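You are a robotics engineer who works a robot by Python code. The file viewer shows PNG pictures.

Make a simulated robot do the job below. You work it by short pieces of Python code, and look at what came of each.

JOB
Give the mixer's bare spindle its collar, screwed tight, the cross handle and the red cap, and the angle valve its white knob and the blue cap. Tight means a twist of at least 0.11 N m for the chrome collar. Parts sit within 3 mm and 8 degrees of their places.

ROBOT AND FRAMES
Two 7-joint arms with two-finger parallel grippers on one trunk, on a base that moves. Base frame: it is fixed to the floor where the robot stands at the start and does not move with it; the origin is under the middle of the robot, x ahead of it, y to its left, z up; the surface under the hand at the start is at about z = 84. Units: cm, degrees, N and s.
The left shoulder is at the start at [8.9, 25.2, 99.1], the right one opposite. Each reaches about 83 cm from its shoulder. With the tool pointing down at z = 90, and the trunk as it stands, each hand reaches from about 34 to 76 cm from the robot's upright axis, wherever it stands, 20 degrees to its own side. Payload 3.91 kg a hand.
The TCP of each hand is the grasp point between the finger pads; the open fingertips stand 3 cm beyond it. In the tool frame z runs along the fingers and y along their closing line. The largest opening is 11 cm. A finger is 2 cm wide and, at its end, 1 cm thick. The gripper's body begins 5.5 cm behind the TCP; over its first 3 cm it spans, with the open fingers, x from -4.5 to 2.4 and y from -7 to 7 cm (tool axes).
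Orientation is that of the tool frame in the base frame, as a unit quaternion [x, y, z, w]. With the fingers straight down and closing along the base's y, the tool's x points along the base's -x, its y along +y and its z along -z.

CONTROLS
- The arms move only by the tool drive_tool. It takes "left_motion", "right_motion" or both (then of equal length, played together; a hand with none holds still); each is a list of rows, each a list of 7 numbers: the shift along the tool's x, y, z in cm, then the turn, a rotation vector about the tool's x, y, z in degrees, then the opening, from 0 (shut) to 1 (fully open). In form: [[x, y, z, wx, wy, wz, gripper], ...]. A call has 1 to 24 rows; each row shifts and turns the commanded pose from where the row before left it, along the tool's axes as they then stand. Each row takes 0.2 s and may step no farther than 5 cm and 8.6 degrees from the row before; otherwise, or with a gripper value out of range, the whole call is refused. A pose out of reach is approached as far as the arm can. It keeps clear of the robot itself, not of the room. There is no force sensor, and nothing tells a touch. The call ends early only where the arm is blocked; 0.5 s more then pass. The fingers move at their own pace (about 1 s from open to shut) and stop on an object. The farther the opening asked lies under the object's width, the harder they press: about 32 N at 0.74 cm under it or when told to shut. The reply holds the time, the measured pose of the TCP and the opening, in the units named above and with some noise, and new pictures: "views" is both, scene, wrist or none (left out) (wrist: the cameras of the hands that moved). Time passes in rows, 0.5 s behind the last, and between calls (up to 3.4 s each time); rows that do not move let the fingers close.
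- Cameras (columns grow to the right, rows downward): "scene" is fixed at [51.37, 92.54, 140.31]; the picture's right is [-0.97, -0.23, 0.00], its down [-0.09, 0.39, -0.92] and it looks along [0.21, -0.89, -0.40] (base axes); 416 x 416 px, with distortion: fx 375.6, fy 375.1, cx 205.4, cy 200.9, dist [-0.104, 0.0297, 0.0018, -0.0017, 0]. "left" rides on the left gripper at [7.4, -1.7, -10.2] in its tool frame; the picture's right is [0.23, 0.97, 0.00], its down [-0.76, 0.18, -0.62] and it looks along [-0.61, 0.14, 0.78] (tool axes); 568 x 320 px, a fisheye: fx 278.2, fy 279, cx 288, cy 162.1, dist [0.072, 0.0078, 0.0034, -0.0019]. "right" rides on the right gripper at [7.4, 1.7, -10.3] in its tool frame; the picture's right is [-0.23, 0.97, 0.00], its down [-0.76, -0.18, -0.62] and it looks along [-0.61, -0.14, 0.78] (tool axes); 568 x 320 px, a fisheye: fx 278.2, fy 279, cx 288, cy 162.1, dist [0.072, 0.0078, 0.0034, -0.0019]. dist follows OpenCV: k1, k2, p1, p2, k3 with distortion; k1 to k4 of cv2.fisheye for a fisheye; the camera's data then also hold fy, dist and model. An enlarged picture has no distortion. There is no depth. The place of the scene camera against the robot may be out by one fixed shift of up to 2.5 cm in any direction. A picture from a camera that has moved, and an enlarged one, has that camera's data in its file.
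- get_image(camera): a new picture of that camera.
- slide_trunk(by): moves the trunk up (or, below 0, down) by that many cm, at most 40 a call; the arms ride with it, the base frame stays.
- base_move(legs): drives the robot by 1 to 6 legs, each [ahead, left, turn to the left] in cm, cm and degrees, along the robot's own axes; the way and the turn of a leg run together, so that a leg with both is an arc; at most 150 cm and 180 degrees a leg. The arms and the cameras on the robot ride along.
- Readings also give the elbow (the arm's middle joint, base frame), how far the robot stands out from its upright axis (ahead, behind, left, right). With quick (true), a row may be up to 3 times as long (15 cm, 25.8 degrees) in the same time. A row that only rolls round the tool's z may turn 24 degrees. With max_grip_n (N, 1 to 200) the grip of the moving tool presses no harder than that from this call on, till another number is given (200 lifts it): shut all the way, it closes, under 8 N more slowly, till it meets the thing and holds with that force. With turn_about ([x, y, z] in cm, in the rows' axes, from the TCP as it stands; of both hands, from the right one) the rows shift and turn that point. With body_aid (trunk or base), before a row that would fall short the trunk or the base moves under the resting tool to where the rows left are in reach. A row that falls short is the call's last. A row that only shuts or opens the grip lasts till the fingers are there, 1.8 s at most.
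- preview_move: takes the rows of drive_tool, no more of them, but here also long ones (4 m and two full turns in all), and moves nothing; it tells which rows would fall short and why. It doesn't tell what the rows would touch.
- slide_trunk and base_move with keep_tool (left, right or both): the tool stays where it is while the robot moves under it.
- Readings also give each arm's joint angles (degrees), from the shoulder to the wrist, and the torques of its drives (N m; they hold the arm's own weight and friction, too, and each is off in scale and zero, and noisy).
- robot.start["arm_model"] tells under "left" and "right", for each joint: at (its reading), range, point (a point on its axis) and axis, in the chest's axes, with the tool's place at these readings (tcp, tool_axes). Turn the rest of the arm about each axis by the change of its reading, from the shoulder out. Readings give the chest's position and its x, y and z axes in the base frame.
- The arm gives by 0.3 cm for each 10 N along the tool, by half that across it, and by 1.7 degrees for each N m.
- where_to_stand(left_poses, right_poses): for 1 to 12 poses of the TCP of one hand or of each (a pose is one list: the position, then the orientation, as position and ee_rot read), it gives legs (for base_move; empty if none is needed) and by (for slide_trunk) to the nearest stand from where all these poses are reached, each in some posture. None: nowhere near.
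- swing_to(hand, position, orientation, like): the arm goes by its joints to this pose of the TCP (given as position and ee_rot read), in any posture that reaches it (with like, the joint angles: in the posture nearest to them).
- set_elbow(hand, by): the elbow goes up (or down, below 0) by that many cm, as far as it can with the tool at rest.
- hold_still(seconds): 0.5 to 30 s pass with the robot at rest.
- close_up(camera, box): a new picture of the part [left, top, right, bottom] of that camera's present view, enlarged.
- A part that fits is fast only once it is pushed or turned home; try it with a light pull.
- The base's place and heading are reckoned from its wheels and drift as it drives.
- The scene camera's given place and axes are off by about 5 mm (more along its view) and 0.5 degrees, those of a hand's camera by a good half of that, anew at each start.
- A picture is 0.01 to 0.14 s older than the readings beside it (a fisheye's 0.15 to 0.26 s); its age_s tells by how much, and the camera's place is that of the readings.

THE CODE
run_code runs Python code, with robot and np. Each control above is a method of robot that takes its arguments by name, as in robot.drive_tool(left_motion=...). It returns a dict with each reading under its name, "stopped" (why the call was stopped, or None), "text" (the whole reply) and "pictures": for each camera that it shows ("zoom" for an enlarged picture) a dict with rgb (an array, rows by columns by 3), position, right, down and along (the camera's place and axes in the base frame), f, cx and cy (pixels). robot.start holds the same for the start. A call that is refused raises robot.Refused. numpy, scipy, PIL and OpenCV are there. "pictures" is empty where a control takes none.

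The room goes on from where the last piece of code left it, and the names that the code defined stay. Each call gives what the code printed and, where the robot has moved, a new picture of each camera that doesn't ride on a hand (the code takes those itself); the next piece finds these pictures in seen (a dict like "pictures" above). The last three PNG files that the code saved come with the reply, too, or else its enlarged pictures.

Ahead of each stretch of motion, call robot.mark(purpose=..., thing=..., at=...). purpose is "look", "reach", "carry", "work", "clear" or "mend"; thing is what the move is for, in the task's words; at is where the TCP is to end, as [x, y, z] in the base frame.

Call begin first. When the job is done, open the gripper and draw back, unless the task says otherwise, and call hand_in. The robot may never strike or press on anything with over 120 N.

Request:
begin()

```text
The code runs in /workdir/runs/start0.
clock: 0.0
left_position: [37.9, 35.69, 103.69]
left_ee_rot: [0.001, 1.0, 0.0, 0.0]
left_opening: 11.01
left_joint angles: [28.5, 118.3, 36.7, 116.7, -52.2, 99.1, -138.9]
left_joint torques: [8.52, 10.97, 5.98, -4.5, 0.0, -0.01, -0.06]
left_elbow: [13.52, 53.77, 116.15]
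right_position: [49.75, -2.26, 110.24]
right_ee_rot: [0.0, 1.0, -0.001, 0.002]
right_opening: 10.99
right_joint angles: [153.6, 8.3, -75.1, 70.8, -68.5, 115.2, -109.1]
right_joint torques: [23.76, 2.25, 7.2, -2.0, 0.06, -0.03, 0.05]
right_elbow: [38.19, -27.15, 115.13]
trunk travel left (down, up): [-25.0, 26.4]
robot x, y, heading: [0.0, 0.3, -0.3]
stands out: [54.5, 32.1, 61.6, 34.6]
chest position: [7.43, -0.04, 100.31]
chest axes: [[0.8068, 0.0, -0.5908], [0.0, 1.0, 0.0], [0.5908, 0.0, 0.8068]]
at 0 s; pictures: scene
```

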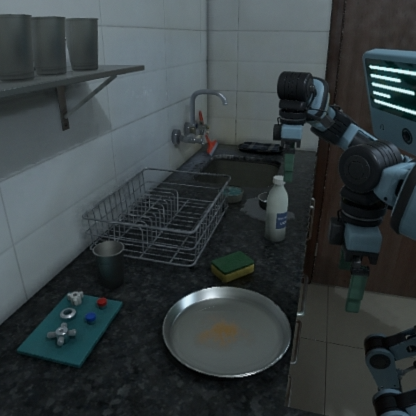

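```python
import json
from PIL import Image
def show(d):
    for k,v in d.items():
        if k=='pictures':
            for c,p in v.items():
                print(c,{a:(b if a!='rgb' else b.shape) for a,b in p.items()})
        else: print(k,v)
show(robot.start)
def save(p,name,s=1):
    im=Image.fromarray(p['rgb'])
    if s!=1: im=im.resize((int(im.width*s),int(im.height*s)),Image.LANCZOS)
    im.save(name)
z1=robot.close_up(camera='scene',box=[10,275,130,375])
z2=robot.close_up(camera='scene',box=[160,75,260,175])
show(z1)
save(z1['pictures']['zoom'],'a.png');save(z2['pictures']['zoom'],'b.png')
save(robot.start['pictures']['scene'],'c.png',2.5)
```

```text
stopped None
text clock: 0.0
left_position: [37.9, 35.69, 103.69]
left_ee_rot: [0.001, 1.0, 0.0, 0.0]
left_opening: 11.01
left_joint angles: [28.5, 118.3, 36.7, 116.7, -52.2, 99.1, -138.9]
left_joint torques: [8.52, 10.97, 5.98, -4.5, 0.0, -0.01, -0.06]
left_elbow: [13.52, 53.77, 116.15]
right_position: [49.75, -2.26, 110.24]
right_ee_rot: [0.0, 1.0, -0.001, 0.002]
right_opening: 10.99
right_joint angles: [153.6, 8.3, -75.1, 70.8, -68.5, 115.2, -109.1]
right_joint torques: [23.76, 2.25, 7.2, -2.0, 0.06, -0.03, 0.05]
right_elbow: [38.19, -27.15, 115.13]
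trunk travel left (down, up): [-25.0, 26.4]
robot x, y, heading: [0.0, 0.3, -0.3]
stands out: [54.5, 32.1, 61.6, 34.6]
chest position: [7.43, -0.04, 100.31]
chest axes: [[0.8068, 0.0, -0.5908], [0.0, 1.0, 0.0], [0.5908, 0.0, 0.8068]]
clock 0.0
left_position [37.9, 35.69, 103.69]
left_ee_rot [0.001, 1.0, 0.0, 0.0]
left_opening 11.01
left_joint angles [28.5, 118.3, 36.7, 116.7, -52.2, 99.1, -138.9]
left_joint torques [8.52, 10.97, 5.98, -4.5, 0.0, -0.01, -0.06]
left_elbow [13.52, 53.77, 116.15]
right_position [49.75, -2.26, 110.24]
right_ee_rot [0.0, 1.0, -0.001, 0.002]
right_opening 10.99
right_joint angles [153.6, 8.3, -75.1, 70.8, -68.5, 115.2, -109.1]
right_joint torques [23.76, 2.25, 7.2, -2.0, 0.06, -0.03, 0.05]
right_elbow [38.19, -27.15, 115.13]
trunk travel left (down, up) [-25.0, 26.4]
robot x, y, heading [0.0, 0.3, -0.3]
stands out [54.5, 32.1, 61.6, 34.6]
chest position [7.43, -0.04, 100.31]
chest axes [[0.8068, 0.0, -0.5908], [0.0, 1.0, 0.0], [0.5908, 0.0, 0.8068]]
scene {'position': array([ 51.37,  92.54, 140.31]), 'right': array([-0.9724, -0.2333,  0.    ]), 'down': array([-0.0935,  0.3897, -0.9162]), 'along': array([ 0.2137, -0.8909, -0.4008]), 'f': 375.6, 'cx': 205.4, 'cy': 200.9, 'fy': 375.1, 'dist': array([-0.104 ,  0.0297,  0.0018, -0.0017,  0.    ]), 'model': 'radial', 'age_s': 0.115, 'rgb': (416, 416, 3)}
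right {'position': array([ 42.5 ,  -0.45, 120.35]), 'right': array([0.2266, 0.974 , 0.0011]), 'down': array([ 0.7605, -0.1777,  0.6246]), 'along': array([ 0.6085, -0.1407, -0.7809]), 'f': 278.2, 'cx': 288.0, 'cy': 162.1, 'fy': 279.0, 'dist': array([ 0.072 ,  0.0078,  0.0034, -0.0019]), 'model': 'fisheye', 'age_s': 0.211, 'rgb': (320, 568, 3)}
left {'position': array([ 30.58,  34.04, 113.92]), 'right': array([-2.264e-01,  9.740e-01, -7.000e-04]), 'down': array([0.763 , 0.1779, 0.6215]), 'along': array([ 0.6055,  0.1401, -0.7835]), 'f': 278.2, 'cx': 288.0, 'cy': 162.1, 'fy': 279.0, 'dist': array([ 0.072 ,  0.0078,  0.0034, -0.0019]), 'model': 'fisheye', 'age_s': 0.245, 'rgb': (320, 568, 3)}
arm_model {'left': {'at': [28.53, 118.3, 36.65, 116.72, -52.17, 99.1, -138.93], 'range': [[-66.0, 170.0], [-23.0, 147.0], [-147.0, 147.0], [2.0, 144.0], [-164.0, 164.0], [-115.0, 115.0], [-172.0, 172.0]], 'point': [[2.0, 18.2, 0.0], [2.0, 25.2, 0.0], [-0.26, 33.99, 4.16], [-4.17, 53.65, 16.4], [0.82, 49.25, 24.23], [11.41, 35.7, 36.09], [14.66, 35.7, 31.65]], 'axis': [[0.0, -1.0, 0.0], [0.8786, 0.0, 0.4776], [0.2264, -0.8805, -0.4166], [0.8618, 0.3804, -0.3355], [-0.5072, 0.6486, -0.5675], [0.5299, 0.754, 0.3882], [-0.5909, -0.0001, 0.8068]], 'slides': [False, False, False, False, False, False, False], 'tcp': [22.64, 35.71, 20.76], 'tool_axes': [[-0.8068, -0.0002, -0.5909], [-0.0002, 1.0, 0.0], [0.5909, 0.0001, -0.8068]]}, 'right': {'at': [153.56, 8.31, -75.14, 70.78, -68.47, 115.16, -109.07], 'range': [[-66.0, 170.0], [-23.0, 147.0], [-147.0, 147.0], [2.0, 144.0], [-164.0, 164.0], [-115.0, 115.0], [-172.0, 172.0]], 'point': [[2.0, -18.2, 0.0], [2.0, -25.2, 0.0], [6.4, -26.64, 8.85], [16.16, -27.14, 30.2], [17.44, -20.08, 37.57], [17.17, -2.21, 48.38], [20.42, -2.21, 43.95]], 'axis': [[0.0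, -1.0, 0.0], [0.8954, 0.0, -0.4452], [0.4406, -0.1445, 0.886], [-0.8819, -0.2538, 0.3972], [-0.0131, 0.8555, 0.5176], [-0.762, 0.3267, -0.5592], [0.5916, -0.0001, -0.8062]], 'slides': [False, False, False, False, False, False, False], 'tcp': [28.41, -2.21, 33.06], 'tool_axes': [[-0.8062, -0.0001, -0.5916], [0.0, 1.0, -0.0002], [0.5916, -0.0001, -0.8062]]}}
stopped None
text 3.25 times; it has an f, cx and cy of its own
3.25 times; it has an f, cx and cy of its own 
zoom {'position': array([ 51.37,  92.54, 140.31]), 'right': array([-0.9724, -0.2333,  0.    ]), 'down': array([-0.0935,  0.3897, -0.9162]), 'along': array([ 0.2137, -0.8909, -0.4008]), 'f': 1221.0, 'cx': 662.5, 'cy': -208.8, 'age_s': 0.115, 'rgb': (416, 416, 3)}
at 0 s; pictures: a.png, b.png, c.png
```

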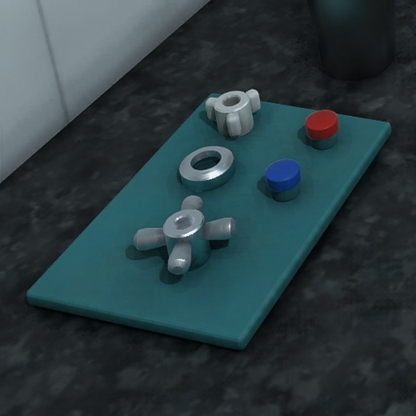

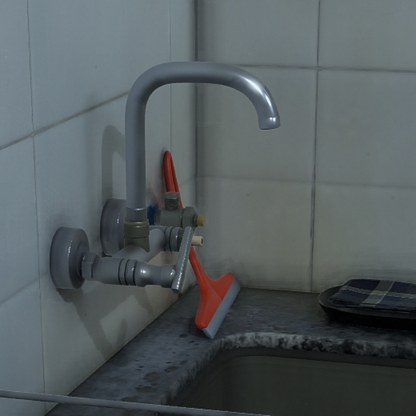

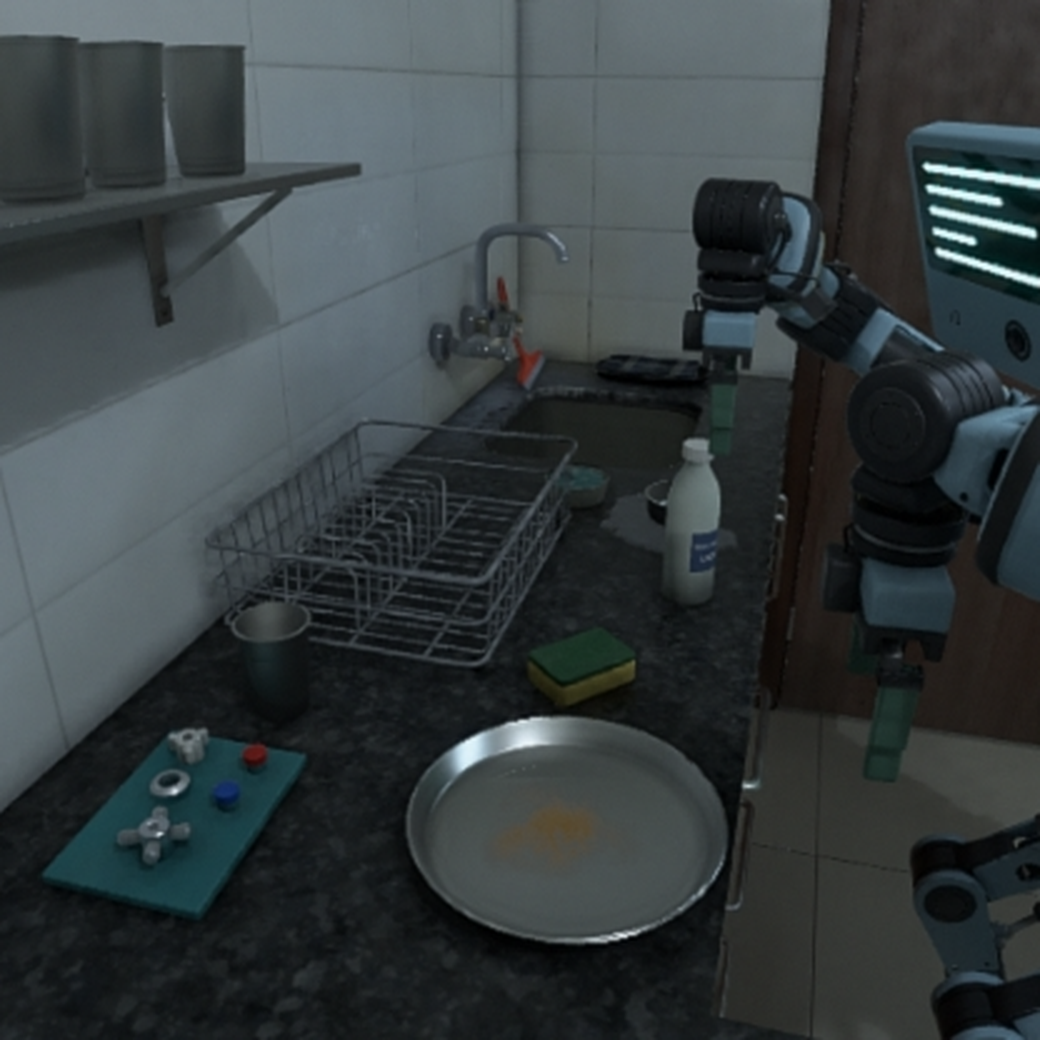

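```python
l=robot.get_image(camera='left')['pictures']['left']
r=robot.get_image(camera='right')['pictures']['right']
save(l,'a.png',2);save(r,'b.png',2)
z2=robot.close_up(camera='scene',box=[165,105,225,165])
save(z2['pictures']['zoom'],'c.png',2.4)
```

```text
at 0 s; pictures: a.png, b.png, c.png
```

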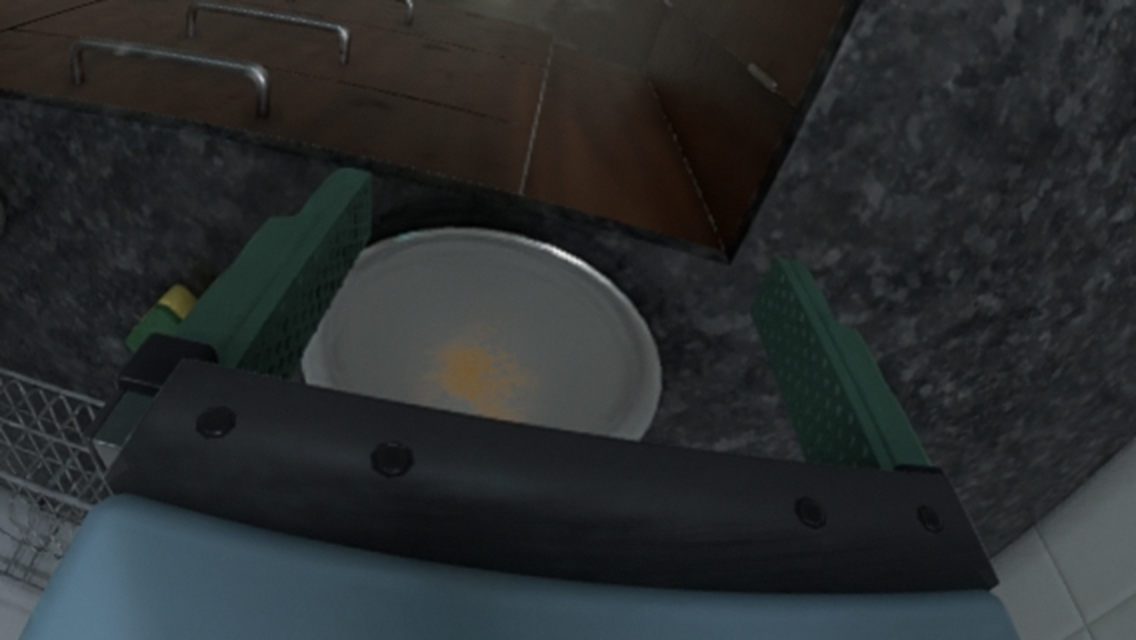

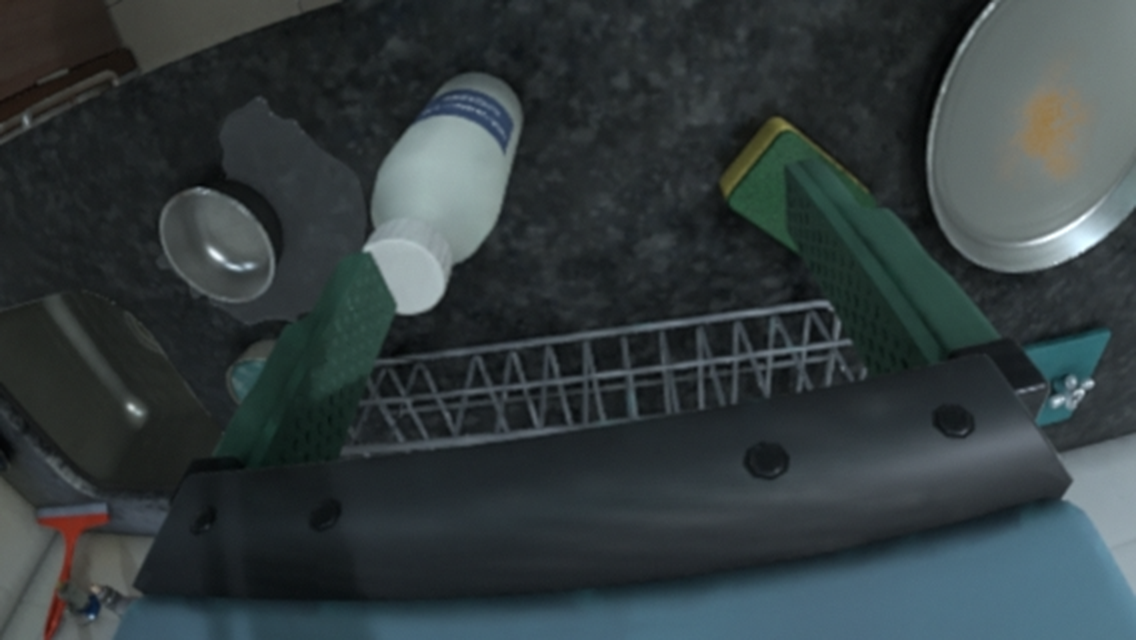

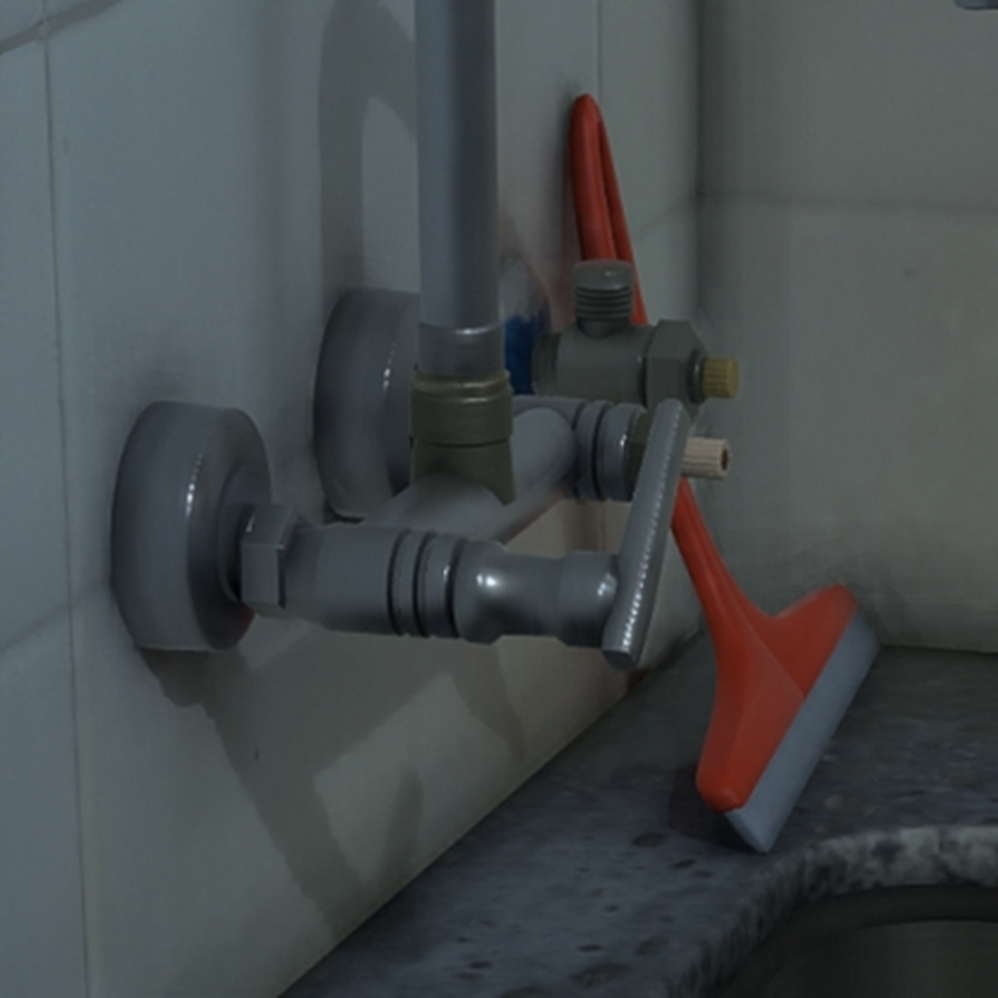

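```python
import cv2
from scipy.spatial.transform import Rotation as Rot
np.set_printoptions(precision=3,suppress=True)
def ray(p,u,v):
    f=p['f'];fy=p.get('fy',f)
    K=np.array([[f,0,p['cx']],[0,fy,p['cy']],[0,0,1.]])
    pt=np.array([[[u,v]]],float)
    m=p.get('model')
    if m=='fisheye':
        xd=np.array([(u-p['cx'])/f,(v-p['cy'])/fy]);td=np.linalg.norm(xd);k=p['dist'];t=td
        for i in range(30):
            t-= (t*(1+k[0]*t**2+k[1]*t**4+k[2]*t**6+k[3]*t**8)-td)/(1+3*k[0]*t**2+5*k[1]*t**4+7*k[2]*t**6+9*k[3]*t**8)
        c=np.r_[xd/max(td,1e-9)*np.sin(t),np.cos(t)]
    elif m=='radial':
        x=cv2.undistortPoints(pt,K,np.array(p['dist']))[0,0]; c=np.r_[x,1]
    else:
        c=np.array([(u-p['cx'])/f,(v-p['cy'])/fy,1])
    d=c[0]*np.array(p['right'])+c[1]*np.array(p['down'])+c[2]*np.array(p['along'])
    return np.array(p['position'],float),d/np.linalg.norm(d)
def proj(p,X):
    X=np.atleast_2d(X)-p['position']
    c=np.stack([X@p['right'],X@p['down'],X@p['along']],1)
    f=p['f'];fy=p.get('fy',f);m=p.get('model')
    if m=='fisheye':
        r=np.linalg.norm(c[:,:2],axis=1);t=np.arctan2(r,c[:,2]);k=p['dist']
        td=t*(1+k[0]*t**2+k[1]*t**4+k[2]*t**6+k[3]*t**8)
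        x=c[:,:2]*(td/np.maximum(r,1e-9))[:,None]
    else:
        x=c[:,:2]/c[:,2:]
        if m=='radial':
            k=p['dist'];r2=(x**2).sum(1);s=1+k[0]*r2+k[1]*r2**2+k[4]*r2**3
            x=np.stack([x[:,0]*s+2*k[2]*x[:,0]*x[:,1]+k[3]*(r2+2*x[:,0]**2),x[:,1]*s+k[2]*(r2+2*x[:,1]**2)+2*k[3]*x[:,0]*x[:,1]],1)
    return np.stack([x[:,0]*f+p['cx'],x[:,1]*fy+p['cy']],1)
def onplane(p,u,v,val,ax=2):
    o,d=ray(p,u,v);return o+d*(val-o[ax])/d[ax]
def tri(rays):
    A=np.zeros((3,3));b=np.zeros(3)
    for o,d in rays:
        M=np.eye(3)-np.outer(d,d);A+=M;b+=M@o
    X=np.linalg.solve(A,b)
    return X,[float(np.linalg.norm(np.cross(X-o,d))) for o,d in rays]
S=robot.start['pictures']['scene'];Z1=z1['pictures']['zoom'];Z2=z2['pictures']['zoom']
for n,(u,v,z) in dict(cross=(185,221,87.5),collar=(206,160,85.8),knob=(232,101,87.3),red=(321,120,86.7),blue=(283,169,86.7),m1=(27,297,84.7),m2=(243,345,84.7),m3=(391,124,84.7),m4=(212,95,84.7)).items():
    print(n,onplane(Z1,u,v,z))
for n,(u,v) in dict(wall1=(0,810),wall2=(225,620),wall3=(500,372),edge1=(722,1005),edge2=(765,650),edge3=(790,380),cup=(280,705),bottle=(690,595),rack1=(485,660),rack2=(570,525),rack3=(230,625),plate=(565,835),sink1=(530,400),sink2=(702,407),sink3=(690,470)).items():
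    print(n,onplane(S,u/2.5,v/2.5,84))
print(tri([ray(r,1070/2,393/2),ray(Z1,185,225)]))
print(tri([ray(r,405/2,275/2),ray(S,697/2.5,443/2.5)]))
print(tri([ray(r,66/2,591/2),ray(Z2,735/2.4,378/2.4)]))
z3=robot.close_up(camera='right',box=[0,240,80,320])
save(z3['pictures']['zoom'],'a.png',2)
z4=robot.close_up(camera='right',box=[500,155,568,223])
save(z4['pictures']['zoom'],'b.png',2)
z5=robot.close_up(camera='scene',box=[40,285,110,355])
save(z5['pictures']['zoom'],'c.png',2.4)
```

```text
cross [92.334 44.171 87.5  ]
collar [95.54  37.352 85.8  ]
knob [95.972 33.126 87.3  ]
red [89.495 32.871 86.7  ]
blue [89.524 37.871 86.7  ]
m1 [99.906 49.209 84.7  ]
m2 [85.796 49.353 84.7  ]
m3 [85.943 29.896 84.7  ]
m4 [99.944 29.934 84.7  ]
wall1 [109.34   43.025  84.   ]
wall2 [106.219   8.726  84.   ]
wall3 [ 100.983 -101.585   84.   ]
edge1 [47.538 47.324 84.   ]
edge2 [44.725  0.619 84.   ]
edge3 [  38.486 -111.196   84.   ]
cup [92.364 22.468 84.   ]
bottle [ 53.734 -10.084  84.   ]
rack1 [74.44   9.568 84.   ]
rack2 [ 71.72  -26.659  84.   ]
rack3 [105.079   9.604  84.   ]
plate [61.089 33.578 84.   ]
sink1 [ 90.091 -83.031  84.   ]
sink2 [ 56.273 -86.794  84.   ]
sink3 [ 56.444 -52.163  84.   ]
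(array([91.329, 44.96 , 87.331]), [0.7711505555885028, 0.771150555588522])
(array([ 53.451,  -9.871, 103.114]), [1.1754210616284027, 1.1754210616284113])
(array([ 94.052, -94.064,  97.603]), [0.24498604541613692, 0.2449860454161386])
at 0 s; pictures: a.png, b.png, c.png
```

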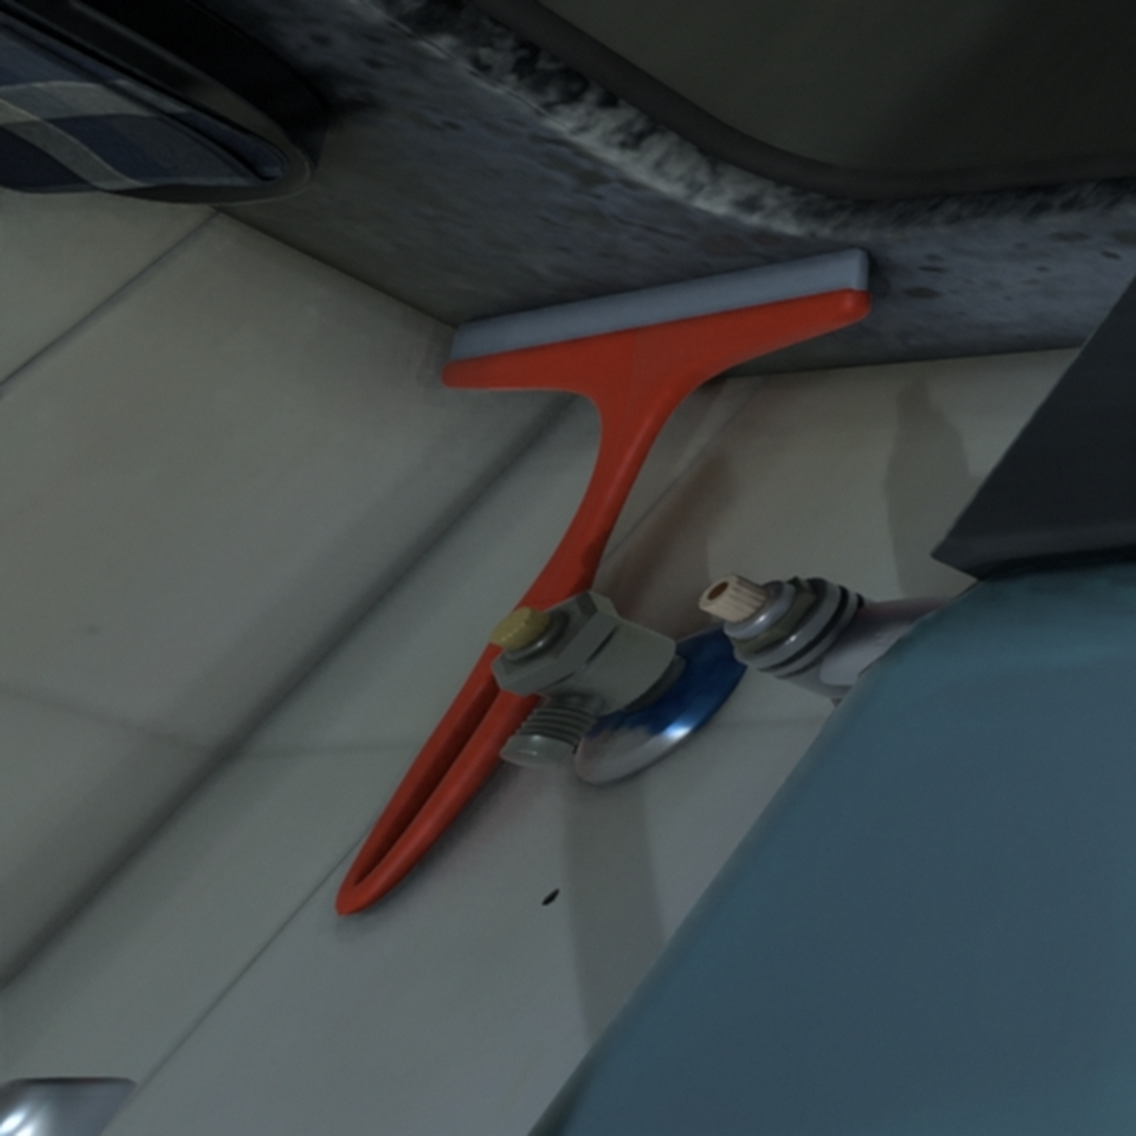

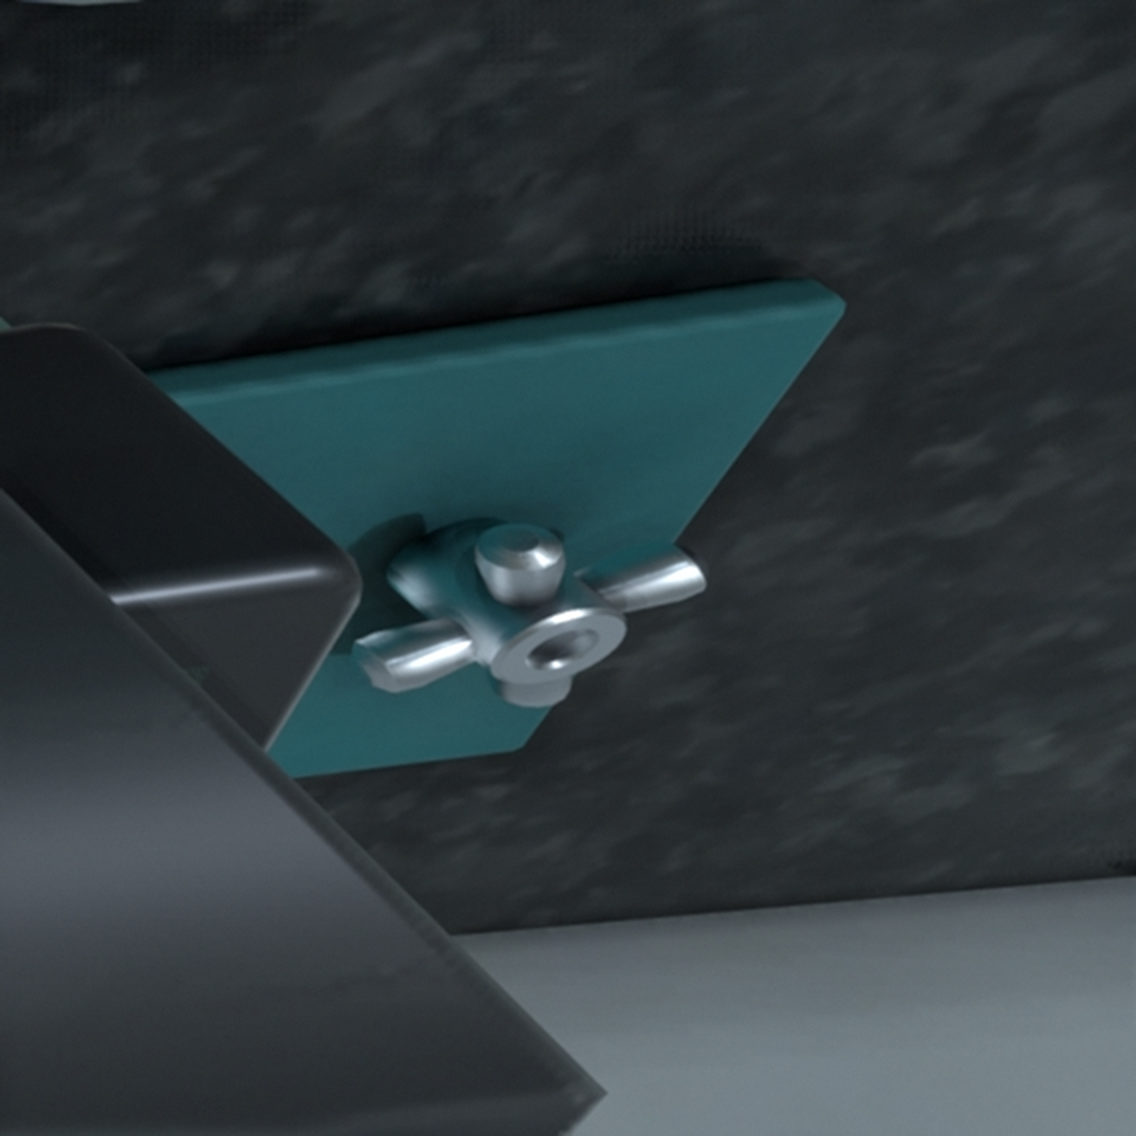

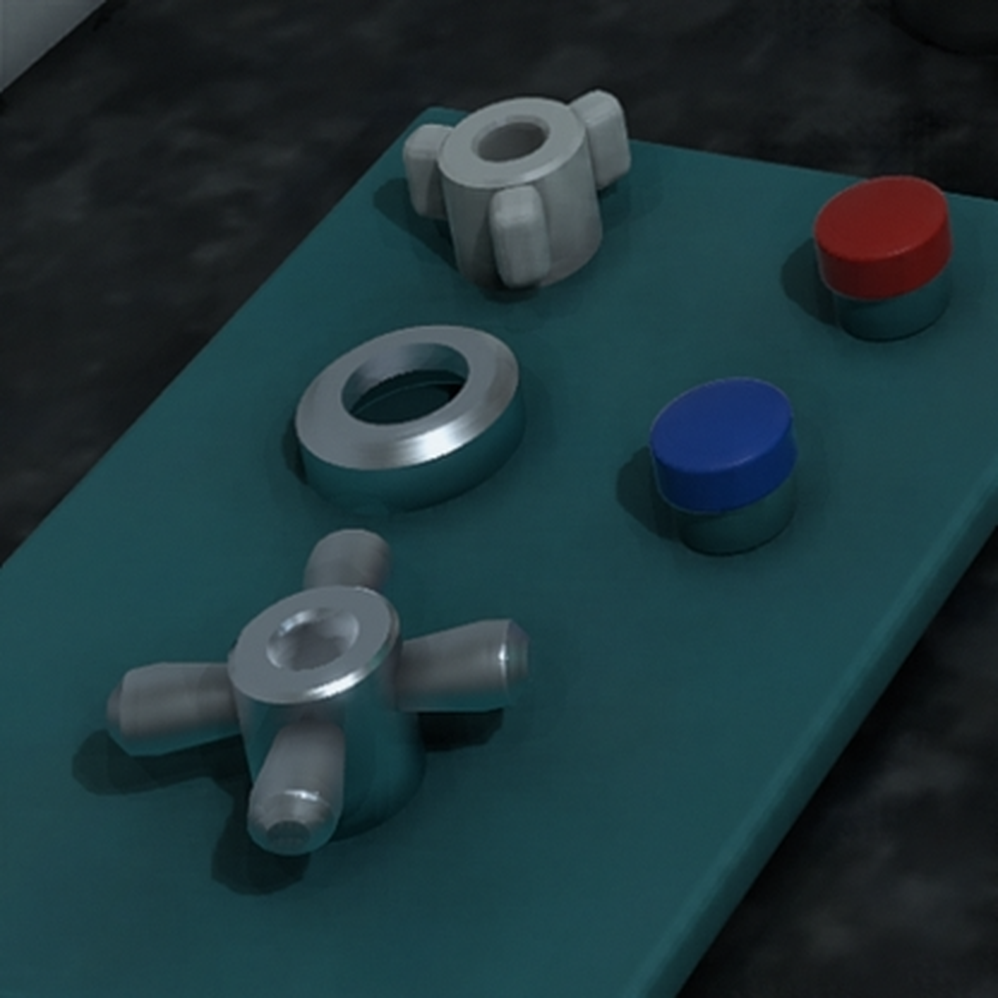

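```python
Z3=z3['pictures']['zoom'];Z4=z4['pictures']['zoom'];Z5=z5['pictures']['zoom']
print('mix tip',tri([ray(Z3,716/2,592/2),ray(Z2,724/2.4,458/2.4)]))
print('valve tip',tri([ray(Z3,513/2,624/2),ray(Z2,736/2.4,378/2.4)]))
print('squeegee top',tri([ray(Z3,345/2,912/2),ray(Z2,585/2.4,97/2.4)]))
print('squeegee corner',tri([ray(Z3,866/2,252/2),ray(Z2,763/2.4,851/2.4)]))
print('cross top',tri([ray(Z4,560/2,648/2),ray(Z5,315/2.4,641/2.4)]))
print('mat corner',tri([ray(Z4,843/2,305/2),ray(Z1,243,345)]))
print('mat corner',tri([ray(Z4,522/2,748/2),ray(Z1,27,297)]))
for n,(u,v) in dict(corner=(730,260),e1=(0,90),e2=(400,168),e3=(860,0),w1=(990,570),w2=(1136,440)).items():
    print(n,onplane(l,u/2,v/2,84))
for n,(u,v) in dict(e1=(0,142),e2=(140,75),e3=(345,0)).items():
    print(n,onplane(r,u/2,v/2,84))
print('wall',onplane(Z4,460/2,933/2,84),onplane(Z4,1130/2,877/2,84),onplane(Z3,760/2,377/2,84),onplane(Z3,1080/2,349/2,84),onplane(Z3,220/2,212/2,84),onplane(Z3,450/2,325/2,84))
print('shelf bracket',onplane(S,165/2.5,322/2.5,107,0), 'shelf wall corner',onplane(S,246/2.5,163/2.5,106,0))
for z in (125,128,130,132): print(z,onplane(S,360/2.5,165/2.5,z),onplane(S,0,232/2.5,z))
print('floor',onplane(S,775/2.5,705/2.5,0),onplane(S,1040/2.5,745/2.5,0))
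qd=[0,1,0,0]
# tool z along +x, tool x up
Rh=np.array([[0,0,1],[0,-1,0],[1,0,0.]]).T
Rh=np.stack([[0,0,1],[0,-1,0],[1,0,0.]],1)
qh=list(Rot.from_matrix(Rh).as_quat())
for hand in('left','right'):
    for nm,ps in dict(mat=[[95,37,88.5]+qd,[95,33,88.5]+qd,[92,44,88.5]+qd],tap=[[91,-80,98]+qh,[80,-80,98]+qh],valve=[[92,-94,98]+qh,[80,-94,98]+qh]).items():
        try:
            w=robot.where_to_stand(**{hand+'_poses':ps});print(hand,nm,w['text'])
        except Exception as e: print(hand,nm,e)
```

```text
mix tip (array([ 92.131, -84.335,  97.241]), [0.40540536012748474, 0.4054053601274641])
valve tip (array([ 95.351, -99.911,  96.11 ]), [0.4057698360209913, 0.4057698360209803])
squeegee top (array([ 102.393, -107.945,  103.609]), [0.17947749411865938, 0.1794774941186624])
squeegee corner (array([ 92.698, -93.276,  82.158]), [0.693406022335771, 0.6934060223357288])
cross top (array([91.274, 45.204, 87.973]), [0.5587080245690764, 0.55870802456906])
mat corner (array([85.066, 49.926, 85.042]), [0.45385234633514665, 0.45385234633514854])
mat corner (array([99.025, 49.847, 85.119]), [0.40040687551001175, 0.40040687550998666])
corner [46.342 47.839 84.   ]
e1 [42.808 -3.502 84.   ]
e2 [44.725 26.75  84.   ]
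e3 [29.176 49.022 84.   ]
w1 [ 85.434 110.752  84.   ]
w2 [ 55.721 110.286  84.   ]
e1 [ 39.482 -51.539  84.   ]
e2 [ 40.955 -32.735  84.   ]
e3 [ 42.202 -15.235  84.   ]
wall [108.266  52.969  84.   ] [109.486  68.776  84.   ] [  97.71  -102.527   84.   ] [ 98.921 -84.99   84.   ] [  80.227 -111.394   84.   ] [  90.192 -111.971   84.   ]
shelf bracket [107.     10.879 119.756] shelf wall corner [106.     -6.948 133.981]
125 [ 147.185 -140.328  125.   ] [147.802 -13.899 125.   ]
128 [128.41  -94.698 128.   ] [128.906   6.958 128.   ]
130 [115.893 -64.277 130.   ] [116.309  20.862 130.   ]
132 [103.377 -33.857 132.   ] [103.712  34.767 132.   ]
floor [  32.391 -110.828    0.   ] [ -30.932 -107.559    0.   ]
left mat legs: [[15.0, 15.0, 0.0], [0.0, 0.0, -60.0]]
by: 0.0
left tap legs: [[7.5, -67.5, 0.0], [0.0, 0.0, -30.0]]
by: -10.0
left valve legs: [[7.5, -67.5, 0.0], [0.0, 0.0, -60.0]]
by: 0.0
right mat legs: [[15.0, 15.0, 0.0], [0.0, 0.0, 90.0]]
by: 0.0
right tap legs: [[7.5, -45.0, 0.0], [0.0, 0.0, 15.0]]
by: 0.0
right valve legs: [[7.5, -60.0, 0.0], [0.0, 0.0, 15.0]]
by: 0.0
at 0 s; pictures: scene
```

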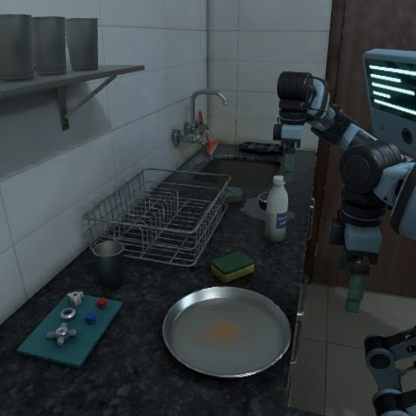

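```python
st=robot.start
for hand,y in(('left',25),('right',-25)):
  for x in (72,76,80,84,88):
    w=robot.where_to_stand(**{hand+'_poses':[[x,y,88.5]+qd]});print(hand,x,w['text'].replace('\n',' '))
for dx in (30,35,40,45,50):
    try:
        p=robot.preview_move(left_motion=[[-dx,-10,15,0,0,0,1]]);print(dx,p['text'])
    except Exception as e: print(e)
print(p.keys())
```

```text
left 72 legs: [[15.0, 0.0, 0.0]] by: 0.0
left 76 legs: [[15.0, 0.0, 0.0], [0.0, 0.0, -15.0]] by: 0.0
left 80 legs: [[15.0, 0.0, 0.0], [0.0, 0.0, -15.0]] by: 0.0
left 84 legs: [[15.0, 0.0, 0.0], [0.0, 0.0, -30.0]] by: 0.0
left 88 legs: [[15.0, 7.5, 0.0], [0.0, 0.0, -30.0]] by: 0.0
right 72 legs: [[15.0, 0.0, 0.0]] by: 0.0
right 76 legs: [[15.0, 0.0, 0.0], [0.0, 0.0, 15.0]] by: 0.0
right 80 legs: [[15.0, 0.0, 0.0], [0.0, 0.0, 15.0]] by: 0.0
right 84 legs: [[15.0, 0.0, 0.0], [0.0, 0.0, 30.0]] by: 0.0
right 88 legs: [[15.0, 0.0, 0.0], [0.0, 0.0, 60.0]] by: 0.0
30 left hand would fall short: row 1 (row 1: joint 2 at its end (1 is at the shoulder); short by 3.5 cm and 0.0 degrees; another posture of the arm reaches the last pose; with body_aid the robot looks for a place from which the rows are in reach)
35 left hand would fall short: row 1 (row 1: joint 2 at its end (1 is at the shoulder); short by 8.7 cm and 0.0 degrees; the last pose is in reach with the trunk moved by -5.0 cm; with body_aid the robot looks for a place from which the rows are in reach)
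40 left hand would fall short: row 1 (row 1: joint 2 at its end (1 is at the shoulder); short by 13.6 cm and 0.0 degrees; no clear posture reaches the last pose from here; it does with the base 10.0 cm ahead and 0.0 to the left; it does with the tool turned by [0.0, -30.0, 0.0] degrees about the base axes; with body_aid the robot looks for a place from which the rows are in reach)
45 left hand would fall short: row 1 (row 1: joint 2 at its end (1 is at the shoulder); short by 18.9 cm and 0.0 degrees; no clear posture reaches the last pose from here; it does with the base 20.0 cm ahead and 0.0 to the left; with body_aid the robot looks for a place from which the rows are in reach)
50 left hand would fall short: row 1 (row 1: joint 2 at its end (1 is at the shoulder); short by 23.9 cm and 0.0 degrees; no clear posture reaches the last pose from here; it does with the base 20.0 cm ahead and 0.0 to the left; with body_aid the robot looks for a place from which the rows are in reach)
dict_keys(['stopped', 'text', 'left hand would fall short', 'pictures'])
at 0 s; pictures: scene
```

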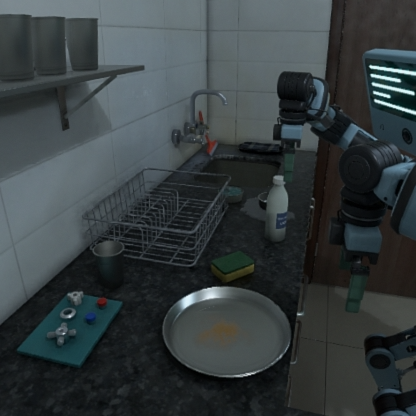

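```python
from scipy.optimize import least_squares
AM=robot.start['arm_model']
def fk(hand,q,cp,cR):
    m=AM[hand];R=np.eye(3);t=np.zeros(3);pts=[]
    for i in range(7):
        p=np.array(m['point'][i]);a=np.array(m['axis'][i]);a=a/np.linalg.norm(a)
        pts.append(cp+cR@(R@p+t))
        Ri=Rot.from_rotvec(a*np.radians(q[i]-m['at'][i])).as_matrix()
        t=t+R@(p-Ri@p);R=R@Ri
    return cp+cR@(R@np.array(m['tcp'])+t), cR@R@np.array(m['tool_axes']).T, np.array(pts)
cp0=np.array(st['chest position']);cR0=np.array(st['chest axes']).T
print(fk('left',st['left_joint angles'],cp0,cR0))
def Rz(a): return Rot.from_euler('z',a,degrees=True).as_matrix()
def Ry(a): return Rot.from_euler('y',a,degrees=True).as_matrix()
def Rx(a): return Rot.from_euler('x',a,degrees=True).as_matrix()
def chest(bx,by,h,cx=7.43,cz=100.3,pitch=36.2):
    return np.array([bx,by,0])+Rz(h)@np.array([cx,0,cz]),Rz(h)@Ry(pitch)
def ik(hand,P,R,cp,cR,q0,w=0.01,elb=None):
    rg=np.array(AM[hand]['range'])
    def f(q):
        p,Rr,pts=fk(hand,q,cp,cR)
        e=[p-P,30*Rot.from_matrix(Rr@R.T).as_rotvec(),w*(q-q0)*0.1]
        if elb is not None: e.append([0.05*(pts[3][2]-elb)])
        return np.concatenate(e)
    s=least_squares(f,np.clip(q0,rg[:,0]+1,rg[:,1]-1),bounds=(rg[:,0],rg[:,1]))
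    p,Rr,pts=fk(hand,s.x,cp,cR)
    return s.x,np.linalg.norm(s.fun[:6]),pts
RD=np.diag([-1.,1,-1])
q0=np.array(st['left_joint angles'])
for h in(-45,-55,-65):
  print('heading',h)
  cp,cR=chest(14,8,h,4,112,22)
  for yaw in(-90,90):
    for elb in (112,120):
        q,e,pts=ik('left',np.array([94.6,38.3,88.2]),Rz(yaw)@RD,cp,cR,q0,elb=elb);print('mat',yaw,q.round(0),round(e,2),pts[3].round(0))
  for nm,P,b in(('mix',[88,-84,97],(10,-55)),('valve',[93,-100,96],(9,-66))):
    cp,cR=chest(*b,h,4,112,22)
    for elb in (105,118):
        q,e,pts=ik('left',np.array(P),Rz(-3.7)@Rh,cp,cR,np.array([60,40,0,60,0,0,0.]),elb=elb);print(nm,q.round(0),round(e,2),pts[3].round(0))
# rack, spout
print('rack top',onplane(S,485/2.5,580/2.5,9.6+1,1),onplane(S,577/2.5,442/2.5,-28,1),onplane(S,362/2.5,422/2.5,-28,1))
print('cup top',onplane(S,272/2.5,620/2.5,22.5,1))
print('nozzle',onplane(S,562/2.5,262/2.5,-76,1),'spout top',onplane(S,515/2.5,222/2.5,-77,1))
print('lever',onplane(Z2,622/2.4,665/2.4,-66,1),onplane(Z2,672/2.4,402/2.4,-72,1))
print('head',onplane(S,908/2.5,135/2.5,10,1),onplane(S,935/2.5,335/2.5,10,1))
```

```text
(array([ 37.977,  35.67 , 103.696]), array([[-1.   , -0.001,  0.001],
       [-0.001,  1.   ,  0.   ],
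       [-0.001,  0.   , -1.   ]]), array([[  9.044,  18.16 ,  99.128],
       [  9.044,  25.16 ,  99.128],
       [  9.68 ,  33.95 , 103.82 ],
       [ 13.762,  53.609, 116.005],
       [ 22.412,  49.209, 119.378],
       [ 37.96 ,  35.657, 122.699],
       [ 37.963,  35.658, 117.197]]))
heading -45
mat -90 [ -63.  141.  -74.   47. -106.  -79. -129.] 0.0 [ 69.  21. 112.]
mat -90 [ -38.  129.  -39.   47. -164.  -63. -112.] 0.01 [ 68.  28. 119.]
mat 90 [104.  83. -90.  47. -85.  84. -81.] 0.0 [ 64.  40. 110.]
mat 90 [ 145.   80. -147.   47.  -69.   77.  -83.] 0.01 [ 64.  39. 113.]
mix [101.  28. -96.  64.  -7. -79. -75.] 0.0 [ 62. -54. 105.]
mix [ 123.   15. -147.   64.   28.  -74.  -49.] 0.01 [ 60. -59. 115.]
valve [ 95.   2. -54.  11. -47. -48. -76.] 0.8 [ 53. -76. 103.]
valve [ 95.  -1. -12.   8. -88. -44. -77.] 0.82 [ 53. -76. 104.]
heading -55
mat -90 [ -66.   72.   49.   95. -145.   40. -172.] 26.85 [ 60.  43. 109.]
mat -90 [ -66.   72.   49.   95. -145.   40. -172.] 26.85 [ 60.  43. 109.]
mat 90 [ 83.  99. -81.  51. -74.  78. -85.] 0.0 [ 64.  38. 113.]
mat 90 [   2.  111.  -50.   51.  -20.   61. -101.] 0.0 [ 67.  32. 120.]
mix [ 98.  46. -92.  79.  -9. -86. -76.] 0.0 [ 66. -53. 105.]
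mix [ 128.   32. -147.   79.   22.  -83.  -47.] 0.0 [ 64. -60. 117.]
valve [100.  31. -97.  48.  -5. -69. -72.] 0.0 [ 62. -72. 105.]
valve [ 117.   22. -147.   48.   29.  -65.  -52.] 0.02 [ 60. -76. 111.]
heading -65
mat -90 [ -60.  113.  -80.   49. -104.  -79. -139.] 0.0 [ 72.  17. 112.]
mat -90 [   2.  110.  -85.   49. -162.  -62. -122.] 0.0 [ 70.  24. 119.]
mat 90 [103. 112. -99.  49. -76.  79. -90.] 0.0 [ 64.  36. 112.]
mat 90 [  26.  109.  -89.   49.   -6.   61. -112.] 0.0 [ 68.  27. 119.]
mix [ 90.  63. -84.  90. -10. -90. -76.] 0.0 [ 68. -53. 105.]
mix [ 132.   51. -147.   90.   15.  -89.  -50.] 0.0 [ 67. -59. 116.]
valve [ 96.  52. -91.  65.  -8. -76. -73.] 0.0 [ 66. -70. 105.]
valve [ 123.   41. -147.   65.   21.  -73.  -49.] 0.01 [ 64. -76. 114.]
rack top [74.028 10.6   94.429] [ 71.273 -28.     96.088] [102.906 -28.     96.522]
cup top [92.037 22.5   94.004]
nozzle [ 82.786 -76.    112.771] spout top [ 91.733 -77.    119.48 ]
lever [ 90.749 -66.     96.241] [ 90.791 -72.    102.114]
head [ 38.986  10.    138.31 ] [ 34.576  10.    122.368]
at 0 s; pictures: none, as the robot has not moved
```

```python
from scipy.spatial.transform import Slerp
from scipy.interpolate import CubicSpline, PchipInterpolator
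last=robot.start
def pose(d,hand='left'):
    return np.array(d[hand+'_position'],float),Rot.from_quat(d[hand+'_ee_rot']).as_matrix()
def brief(d,hand='left'):
    print({k:d[k] for k in d if k in('stopped','clock','robot x, y, heading','stands out','chest position') or k.startswith(hand+'_')})
def rows_from(P,R,poses):
    rows=[]
    for p,r,g in poses:
        rows.append([float(x) for x in np.r_[R.T@(p-P),np.degrees(Rot.from_matrix(R.T@r).as_rotvec()),g]])
        P,R=p,r
    return rows
def path(P,R,g0,wps,vmax=4.6,wmax=8.0,nmin=2,ease=True):
    # wps: list of (p,R,g); smooth path, rows bounded in step
    Ps=np.array([P]+[w[0] for w in wps],float);Rs=Rot.from_matrix(np.array([R]+[w[1] for w in wps]));G=[g0]+[w[2] for w in wps]
    seg=[max(np.linalg.norm(Ps[i+1]-Ps[i])/vmax,np.degrees((Rs[i].inv()*Rs[i+1]).magnitude())/wmax,1e-3) for i in range(len(wps))]
    t=np.r_[0,np.cumsum(seg)]
    cs=PchipInterpolator(t,Ps);sl=Slerp(t,Rs)
    tt=np.linspace(0,t[-1],600);pp=cs(tt);rr=sl(tt)
    ds=np.maximum(np.linalg.norm(np.diff(pp,axis=0),axis=1)/vmax,np.degrees((rr[:-1].inv()*rr[1:]).magnitude())/wmax)+1e-9
    s=np.r_[0,np.cumsum(ds)]
    n=max(nmin,int(np.ceil(s[-1]+(1.0 if ease else 0))))
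    w=np.ones(n)
    if ease and n>=3: w[0]=0.55;w[-1]=0.45
    ss=np.cumsum(w)/w.sum()*s[-1]
    ti=np.clip(np.interp(ss,s,tt),0,t[-1]);ti[-1]=t[-1]
    return [(cs(x),sl(x).as_matrix(),float(np.clip(np.interp(x,t,G),0,1))) for x in ti]
robot.mark(purpose='reach',thing='chrome collar (raise the trunk so the arm clears the bottle)',at=[37.9,35.7,115.7])
last=robot.slide_trunk(by=12)
print(last['text'])
P,R=pose(last,'right')
for end in ([6,-38,42],[0,-38,42]):
    ps=path(P,R,1,[(np.array([30,-30,112.]),Rz(-25)@RD,1),(np.array([18,-40,80.]),Rz(-50)@RD,1),(np.array(end,float),Rz(-70)@RD,1)],vmax=4.9)
    print(len(ps))
    try: print(robot.preview_move(right_motion=rows_from(P,R,ps))['text'])
    except Exception as e: print(e)
```

```text
clock: 2.0
left_position: [37.81, 35.73, 115.52]
left_ee_rot: [0.0, 1.0, 0.0, -0.002]
left_opening: 11.01
left_joint angles: [19.1, 121.6, 36.5, 112.5, -51.7, 97.6, -141.6]
left_joint torques: [9.66, 11.07, 6.59, -4.25, 0.11, 0.1, -0.07]
left_elbow: [13.05, 52.71, 128.63]
right_position: [49.92, -2.24, 122.1]
right_ee_rot: [0.0, 1.0, -0.001, -0.001]
right_opening: 10.99
right_joint angles: [148.0, 6.3, -77.6, 64.0, -69.0, 115.3, -114.4]
right_joint torques: [24.43, 2.13, 7.26, -2.08, -0.02, 0.09, -0.05]
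right_elbow: [36.08, -25.89, 127.39]
trunk travel left (down, up): [-37.0, 14.4]
robot x, y, heading: [0.01, 0.3, -0.3]
stands out: [54.8, 30.1, 60.7, 33.3]
chest position: [5.41, -0.0, 111.41]
chest axes: [[0.8712, -0.0001, -0.491], [0.0, 1.0, -0.0001], [0.491, 0.0001, 0.8712]]
24
right hand would fall short: row 10, 11, 12, 13, 14, 15, 16, 17, 18, 19, 20, 21, 22, 23, 24 (row 10: joint 4 at its end (1 is at the shoulder); short by 2.5 cm and 2.0 degrees; another posture of the arm reaches the last pose; with body_aid the robot looks for a place from which the rows are in reach)
25
the rows must be a list of 1 to 24 entries
at 2 s; pictures: scene
```

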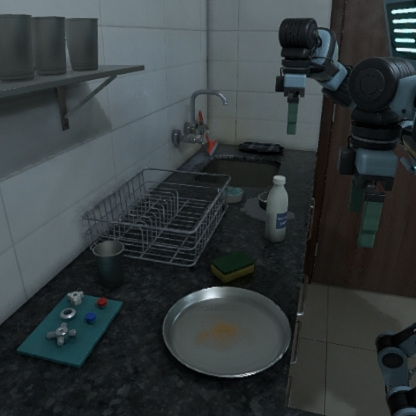

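```python
P,R=pose(last,'right')
cpn=np.array(last['chest position']);cRn=np.array(last['chest axes']).T
def simul(hand,ps,q,cp,cR,pr=True):
    out=[]
    for p,r,g in ps:
        q,e,pts=ik(hand,p,r,cp,cR,q);out.append((q,e,pts))
        if pr: print(p.round(0),q.round(0),round(e,2),'elbow',pts[3].round(0))
    return out
cands=[[(np.array([38,-38,108.]),Rz(-25)@RD,1),(np.array([20,-52,82.]),Rz(-45)@RD,1),(np.array([6,-40,48.]),Rz(-60)@RD,1)],
       [(np.array([36,-34,104.]),Rz(-25)@RD,1),(np.array([24,-46,78.]),Rz(-45)@RD,1),(np.array([4,-38,48.]),Rz(-60)@RD,1)]]
for c in cands:
    ps=path(P,R,1,c,vmax=4.95,ease=False)
    print(len(ps))
    try: print(robot.preview_move(right_motion=rows_from(P,R,ps[:24]))['text'])
    except Exception as e: print(e)
    simul('right',ps,np.array(last['right_joint angles']),cpn,cRn)
```

```text
24
right hand would fall short: row 21, 22, 23, 24 (row 21: joint 3, 5 at its end (1 is at the shoulder); short by 0.8 cm and 0.0 degrees; another posture of the arm reaches the last pose; with body_aid the robot looks for a place from which the rows are in reach)
[ 49.  -7. 121.] [ 147.   15.  -78.   74.  -67.  115. -110.] 0.0 elbow [ 36. -31. 126.]
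[ 48. -12. 120.] [ 146.   23.  -77.   82.  -66.  115. -108.] 0.0 elbow [ 35. -36. 125.]
[ 47. -16. 119.] [ 146.   31.  -77.   90.  -65.  115. -105.] 0.0 elbow [ 34. -40. 124.]
[ 46. -21. 118.] [ 145.   39.  -77.   97.  -65.  115. -104.] 0.0 elbow [ 32. -44. 123.]
[ 44. -25. 116.] [ 143.   48.  -77.  103.  -65.  115. -104.] 0.0 elbow [ 29. -48. 121.]
[ 43. -29. 114.] [ 142.   56.  -78.  108.  -66.  115. -104.] 0.0 elbow [ 26. -51. 119.]
[ 41. -33. 112.] [ 141.   64.  -78.  113.  -68.  114. -105.] 0.0 elbow [ 23. -54. 117.]
[ 39. -36. 109.] [ 139.   72.  -79.  118.  -69.  113. -106.] 0.0 elbow [ 19. -56. 115.]
[ 37. -40. 107.] [ 137.   81.  -80.  122.  -72.  111. -108.] 0.0 elbow [ 15. -58. 113.]
[ 34. -42. 103.] [ 135.   89.  -82.  126.  -75.  109. -111.] 0.0 elbow [ 10. -58. 112.]
[ 32. -45. 100.] [ 133.   97.  -85.  129.  -79.  106. -115.] 0.0 elbow [  6. -59. 110.]
[ 29. -47.  97.] [ 131.  105.  -88.  132.  -84.  102. -118.] 0.0 elbow [  1. -58. 109.]
[ 27. -49.  93.] [ 129.  113.  -93.  133.  -89.   97. -122.] 0.0 elbow [ -3. -57. 109.]
[ 24. -51.  89.] [ 127.  119.  -99.  134.  -94.   91. -125.] 0.0 elbow [ -6. -56. 108.]
[ 22. -52.  85.] [ 125.  123. -106.  133. -100.   84. -126.] 0.0 elbow [ -9. -55. 108.]
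[ 20. -52.  81.] [ 124.  126. -114.  133. -106.   77. -126.] 0.0 elbow [-10. -54. 108.]
[ 17. -52.  77.] [ 124.  128. -123.  131. -112.   70. -125.] 0.0 elbow [-11. -53. 107.]
[ 15. -51.  73.] [ 126.  129. -133.  129. -119.   64. -122.] 0.0 elbow [-12. -52. 106.]
[ 13. -50.  68.] [ 130.  130. -143.  126. -126.   59. -120.] 0.0 elbow [-12. -52. 105.]
[ 12. -49.  64.] [ 107.  107. -147.  122. -141.   35.  -86.] 0.0 elbow [ -1. -58. 110.]
[ 10. -47.  60.] [  93.   91. -147.  117. -164.   28.  -50.] 0.54 elbow [  7. -59. 108.]
[  9. -45.  56.] [ -19.   77.  -32.  112. -164.   32.  -58.] 0.0 elbow [  2. -57. 102.]
[  7. -43.  52.] [ -16.   65.  -32.  106. -164.   35.  -66.] 0.0 elbow [ -2. -55.  98.]
[  6. -40.  48.] [ -16.   52.  -27.  100. -164.   37.  -77.] 0.0 elbow [ -6. -50.  93.]
22
right hand would fall short: row 19 (row 19: joint 5 at its end (1 is at the shoulder); short by 0.8 cm and 0.0 degrees; another posture of the arm reaches the last pose; with body_aid the robot looks for a place from which the rows are in reach)
[ 48.  -7. 121.] [ 147.   16.  -77.   77.  -67.  115. -108.] 0.0 elbow [ 36. -31. 126.]
[ 47. -11. 119.] [ 145.   25.  -77.   87.  -65.  114. -104.] 0.0 elbow [ 35. -36. 125.]
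[ 45. -15. 117.] [ 144.   33.  -77.   96.  -65.  113. -100.] 0.0 elbow [ 34. -41. 123.]
[ 44. -20. 115.] [143.  41. -77. 104. -64. 112. -98.] 0.0 elbow [ 32. -45. 122.]
[ 42. -24. 113.] [141.  50. -77. 112. -65. 111. -97.] 0.0 elbow [ 29. -49. 120.]
[ 40. -27. 110.] [139.  58. -78. 118. -66. 110. -97.] 0.0 elbow [ 26. -52. 118.]
[ 38. -31. 107.] [137.  67. -78. 124. -68. 108. -97.] 0.0 elbow [ 22. -55. 116.]
[ 36. -34. 104.] [134.  76. -80. 130. -71. 106. -99.] 0.0 elbow [ 18. -57. 114.]
[ 34. -37. 101.] [ 131.   84.  -83.  134.  -76.  103. -101.] 0.0 elbow [ 13. -58. 112.]
[ 32. -39.  97.] [ 128.   92.  -86.  137.  -82.   98. -104.] 0.0 elbow [  9. -59. 111.]
[ 31. -42.  93.] [ 124.   99.  -91.  138.  -88.   93. -107.] 0.0 elbow [  5. -59. 110.]
[ 29. -44.  89.] [ 120.  104.  -97.  138.  -95.   86. -109.] 0.0 elbow [  2. -58. 110.]
[ 27. -45.  84.] [ 116.  108. -104.  137. -102.   78. -109.] 0.0 elbow [ -0. -58. 110.]
[ 25. -46.  80.] [ 113.  109. -111.  136. -109.   70. -107.] 0.0 elbow [ -1. -58. 110.]
[ 23. -46.  76.] [ 110.  109. -119.  134. -117.   62. -102.] 0.0 elbow [ -1. -58. 110.]
[ 20. -46.  71.] [ 109.  107. -129.  132. -125.   53.  -95.] 0.0 elbow [ -0. -58. 110.]
[ 18. -45.  67.] [ 108.  102. -139.  129. -136.   45.  -85.] 0.0 elbow [  2. -58. 109.]
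[ 15. -45.  63.] [ 103.   93. -147.  124. -151.   37.  -64.] 0.0 elbow [  6. -59. 108.]
[ 12. -43.  59.] [  32.   85.  -84.  119. -164.   35.  -49.] 0.01 elbow [  8. -58. 105.]
[  9. -42.  55.] [ -12.   73.  -37.  114. -164.   38.  -60.] 0.0 elbow [  1. -56. 100.]
[  7. -40.  52.] [ -20.   57.  -24.  108. -164.   40.  -74.] 0.0 elbow [ -6. -52.  96.]
[  4. -38.  48.] [ -24.   38.  -13.  101. -164.   41.  -93.] 0.0 elbow [-12. -45.  92.]
at 2 s; pictures: scene
```

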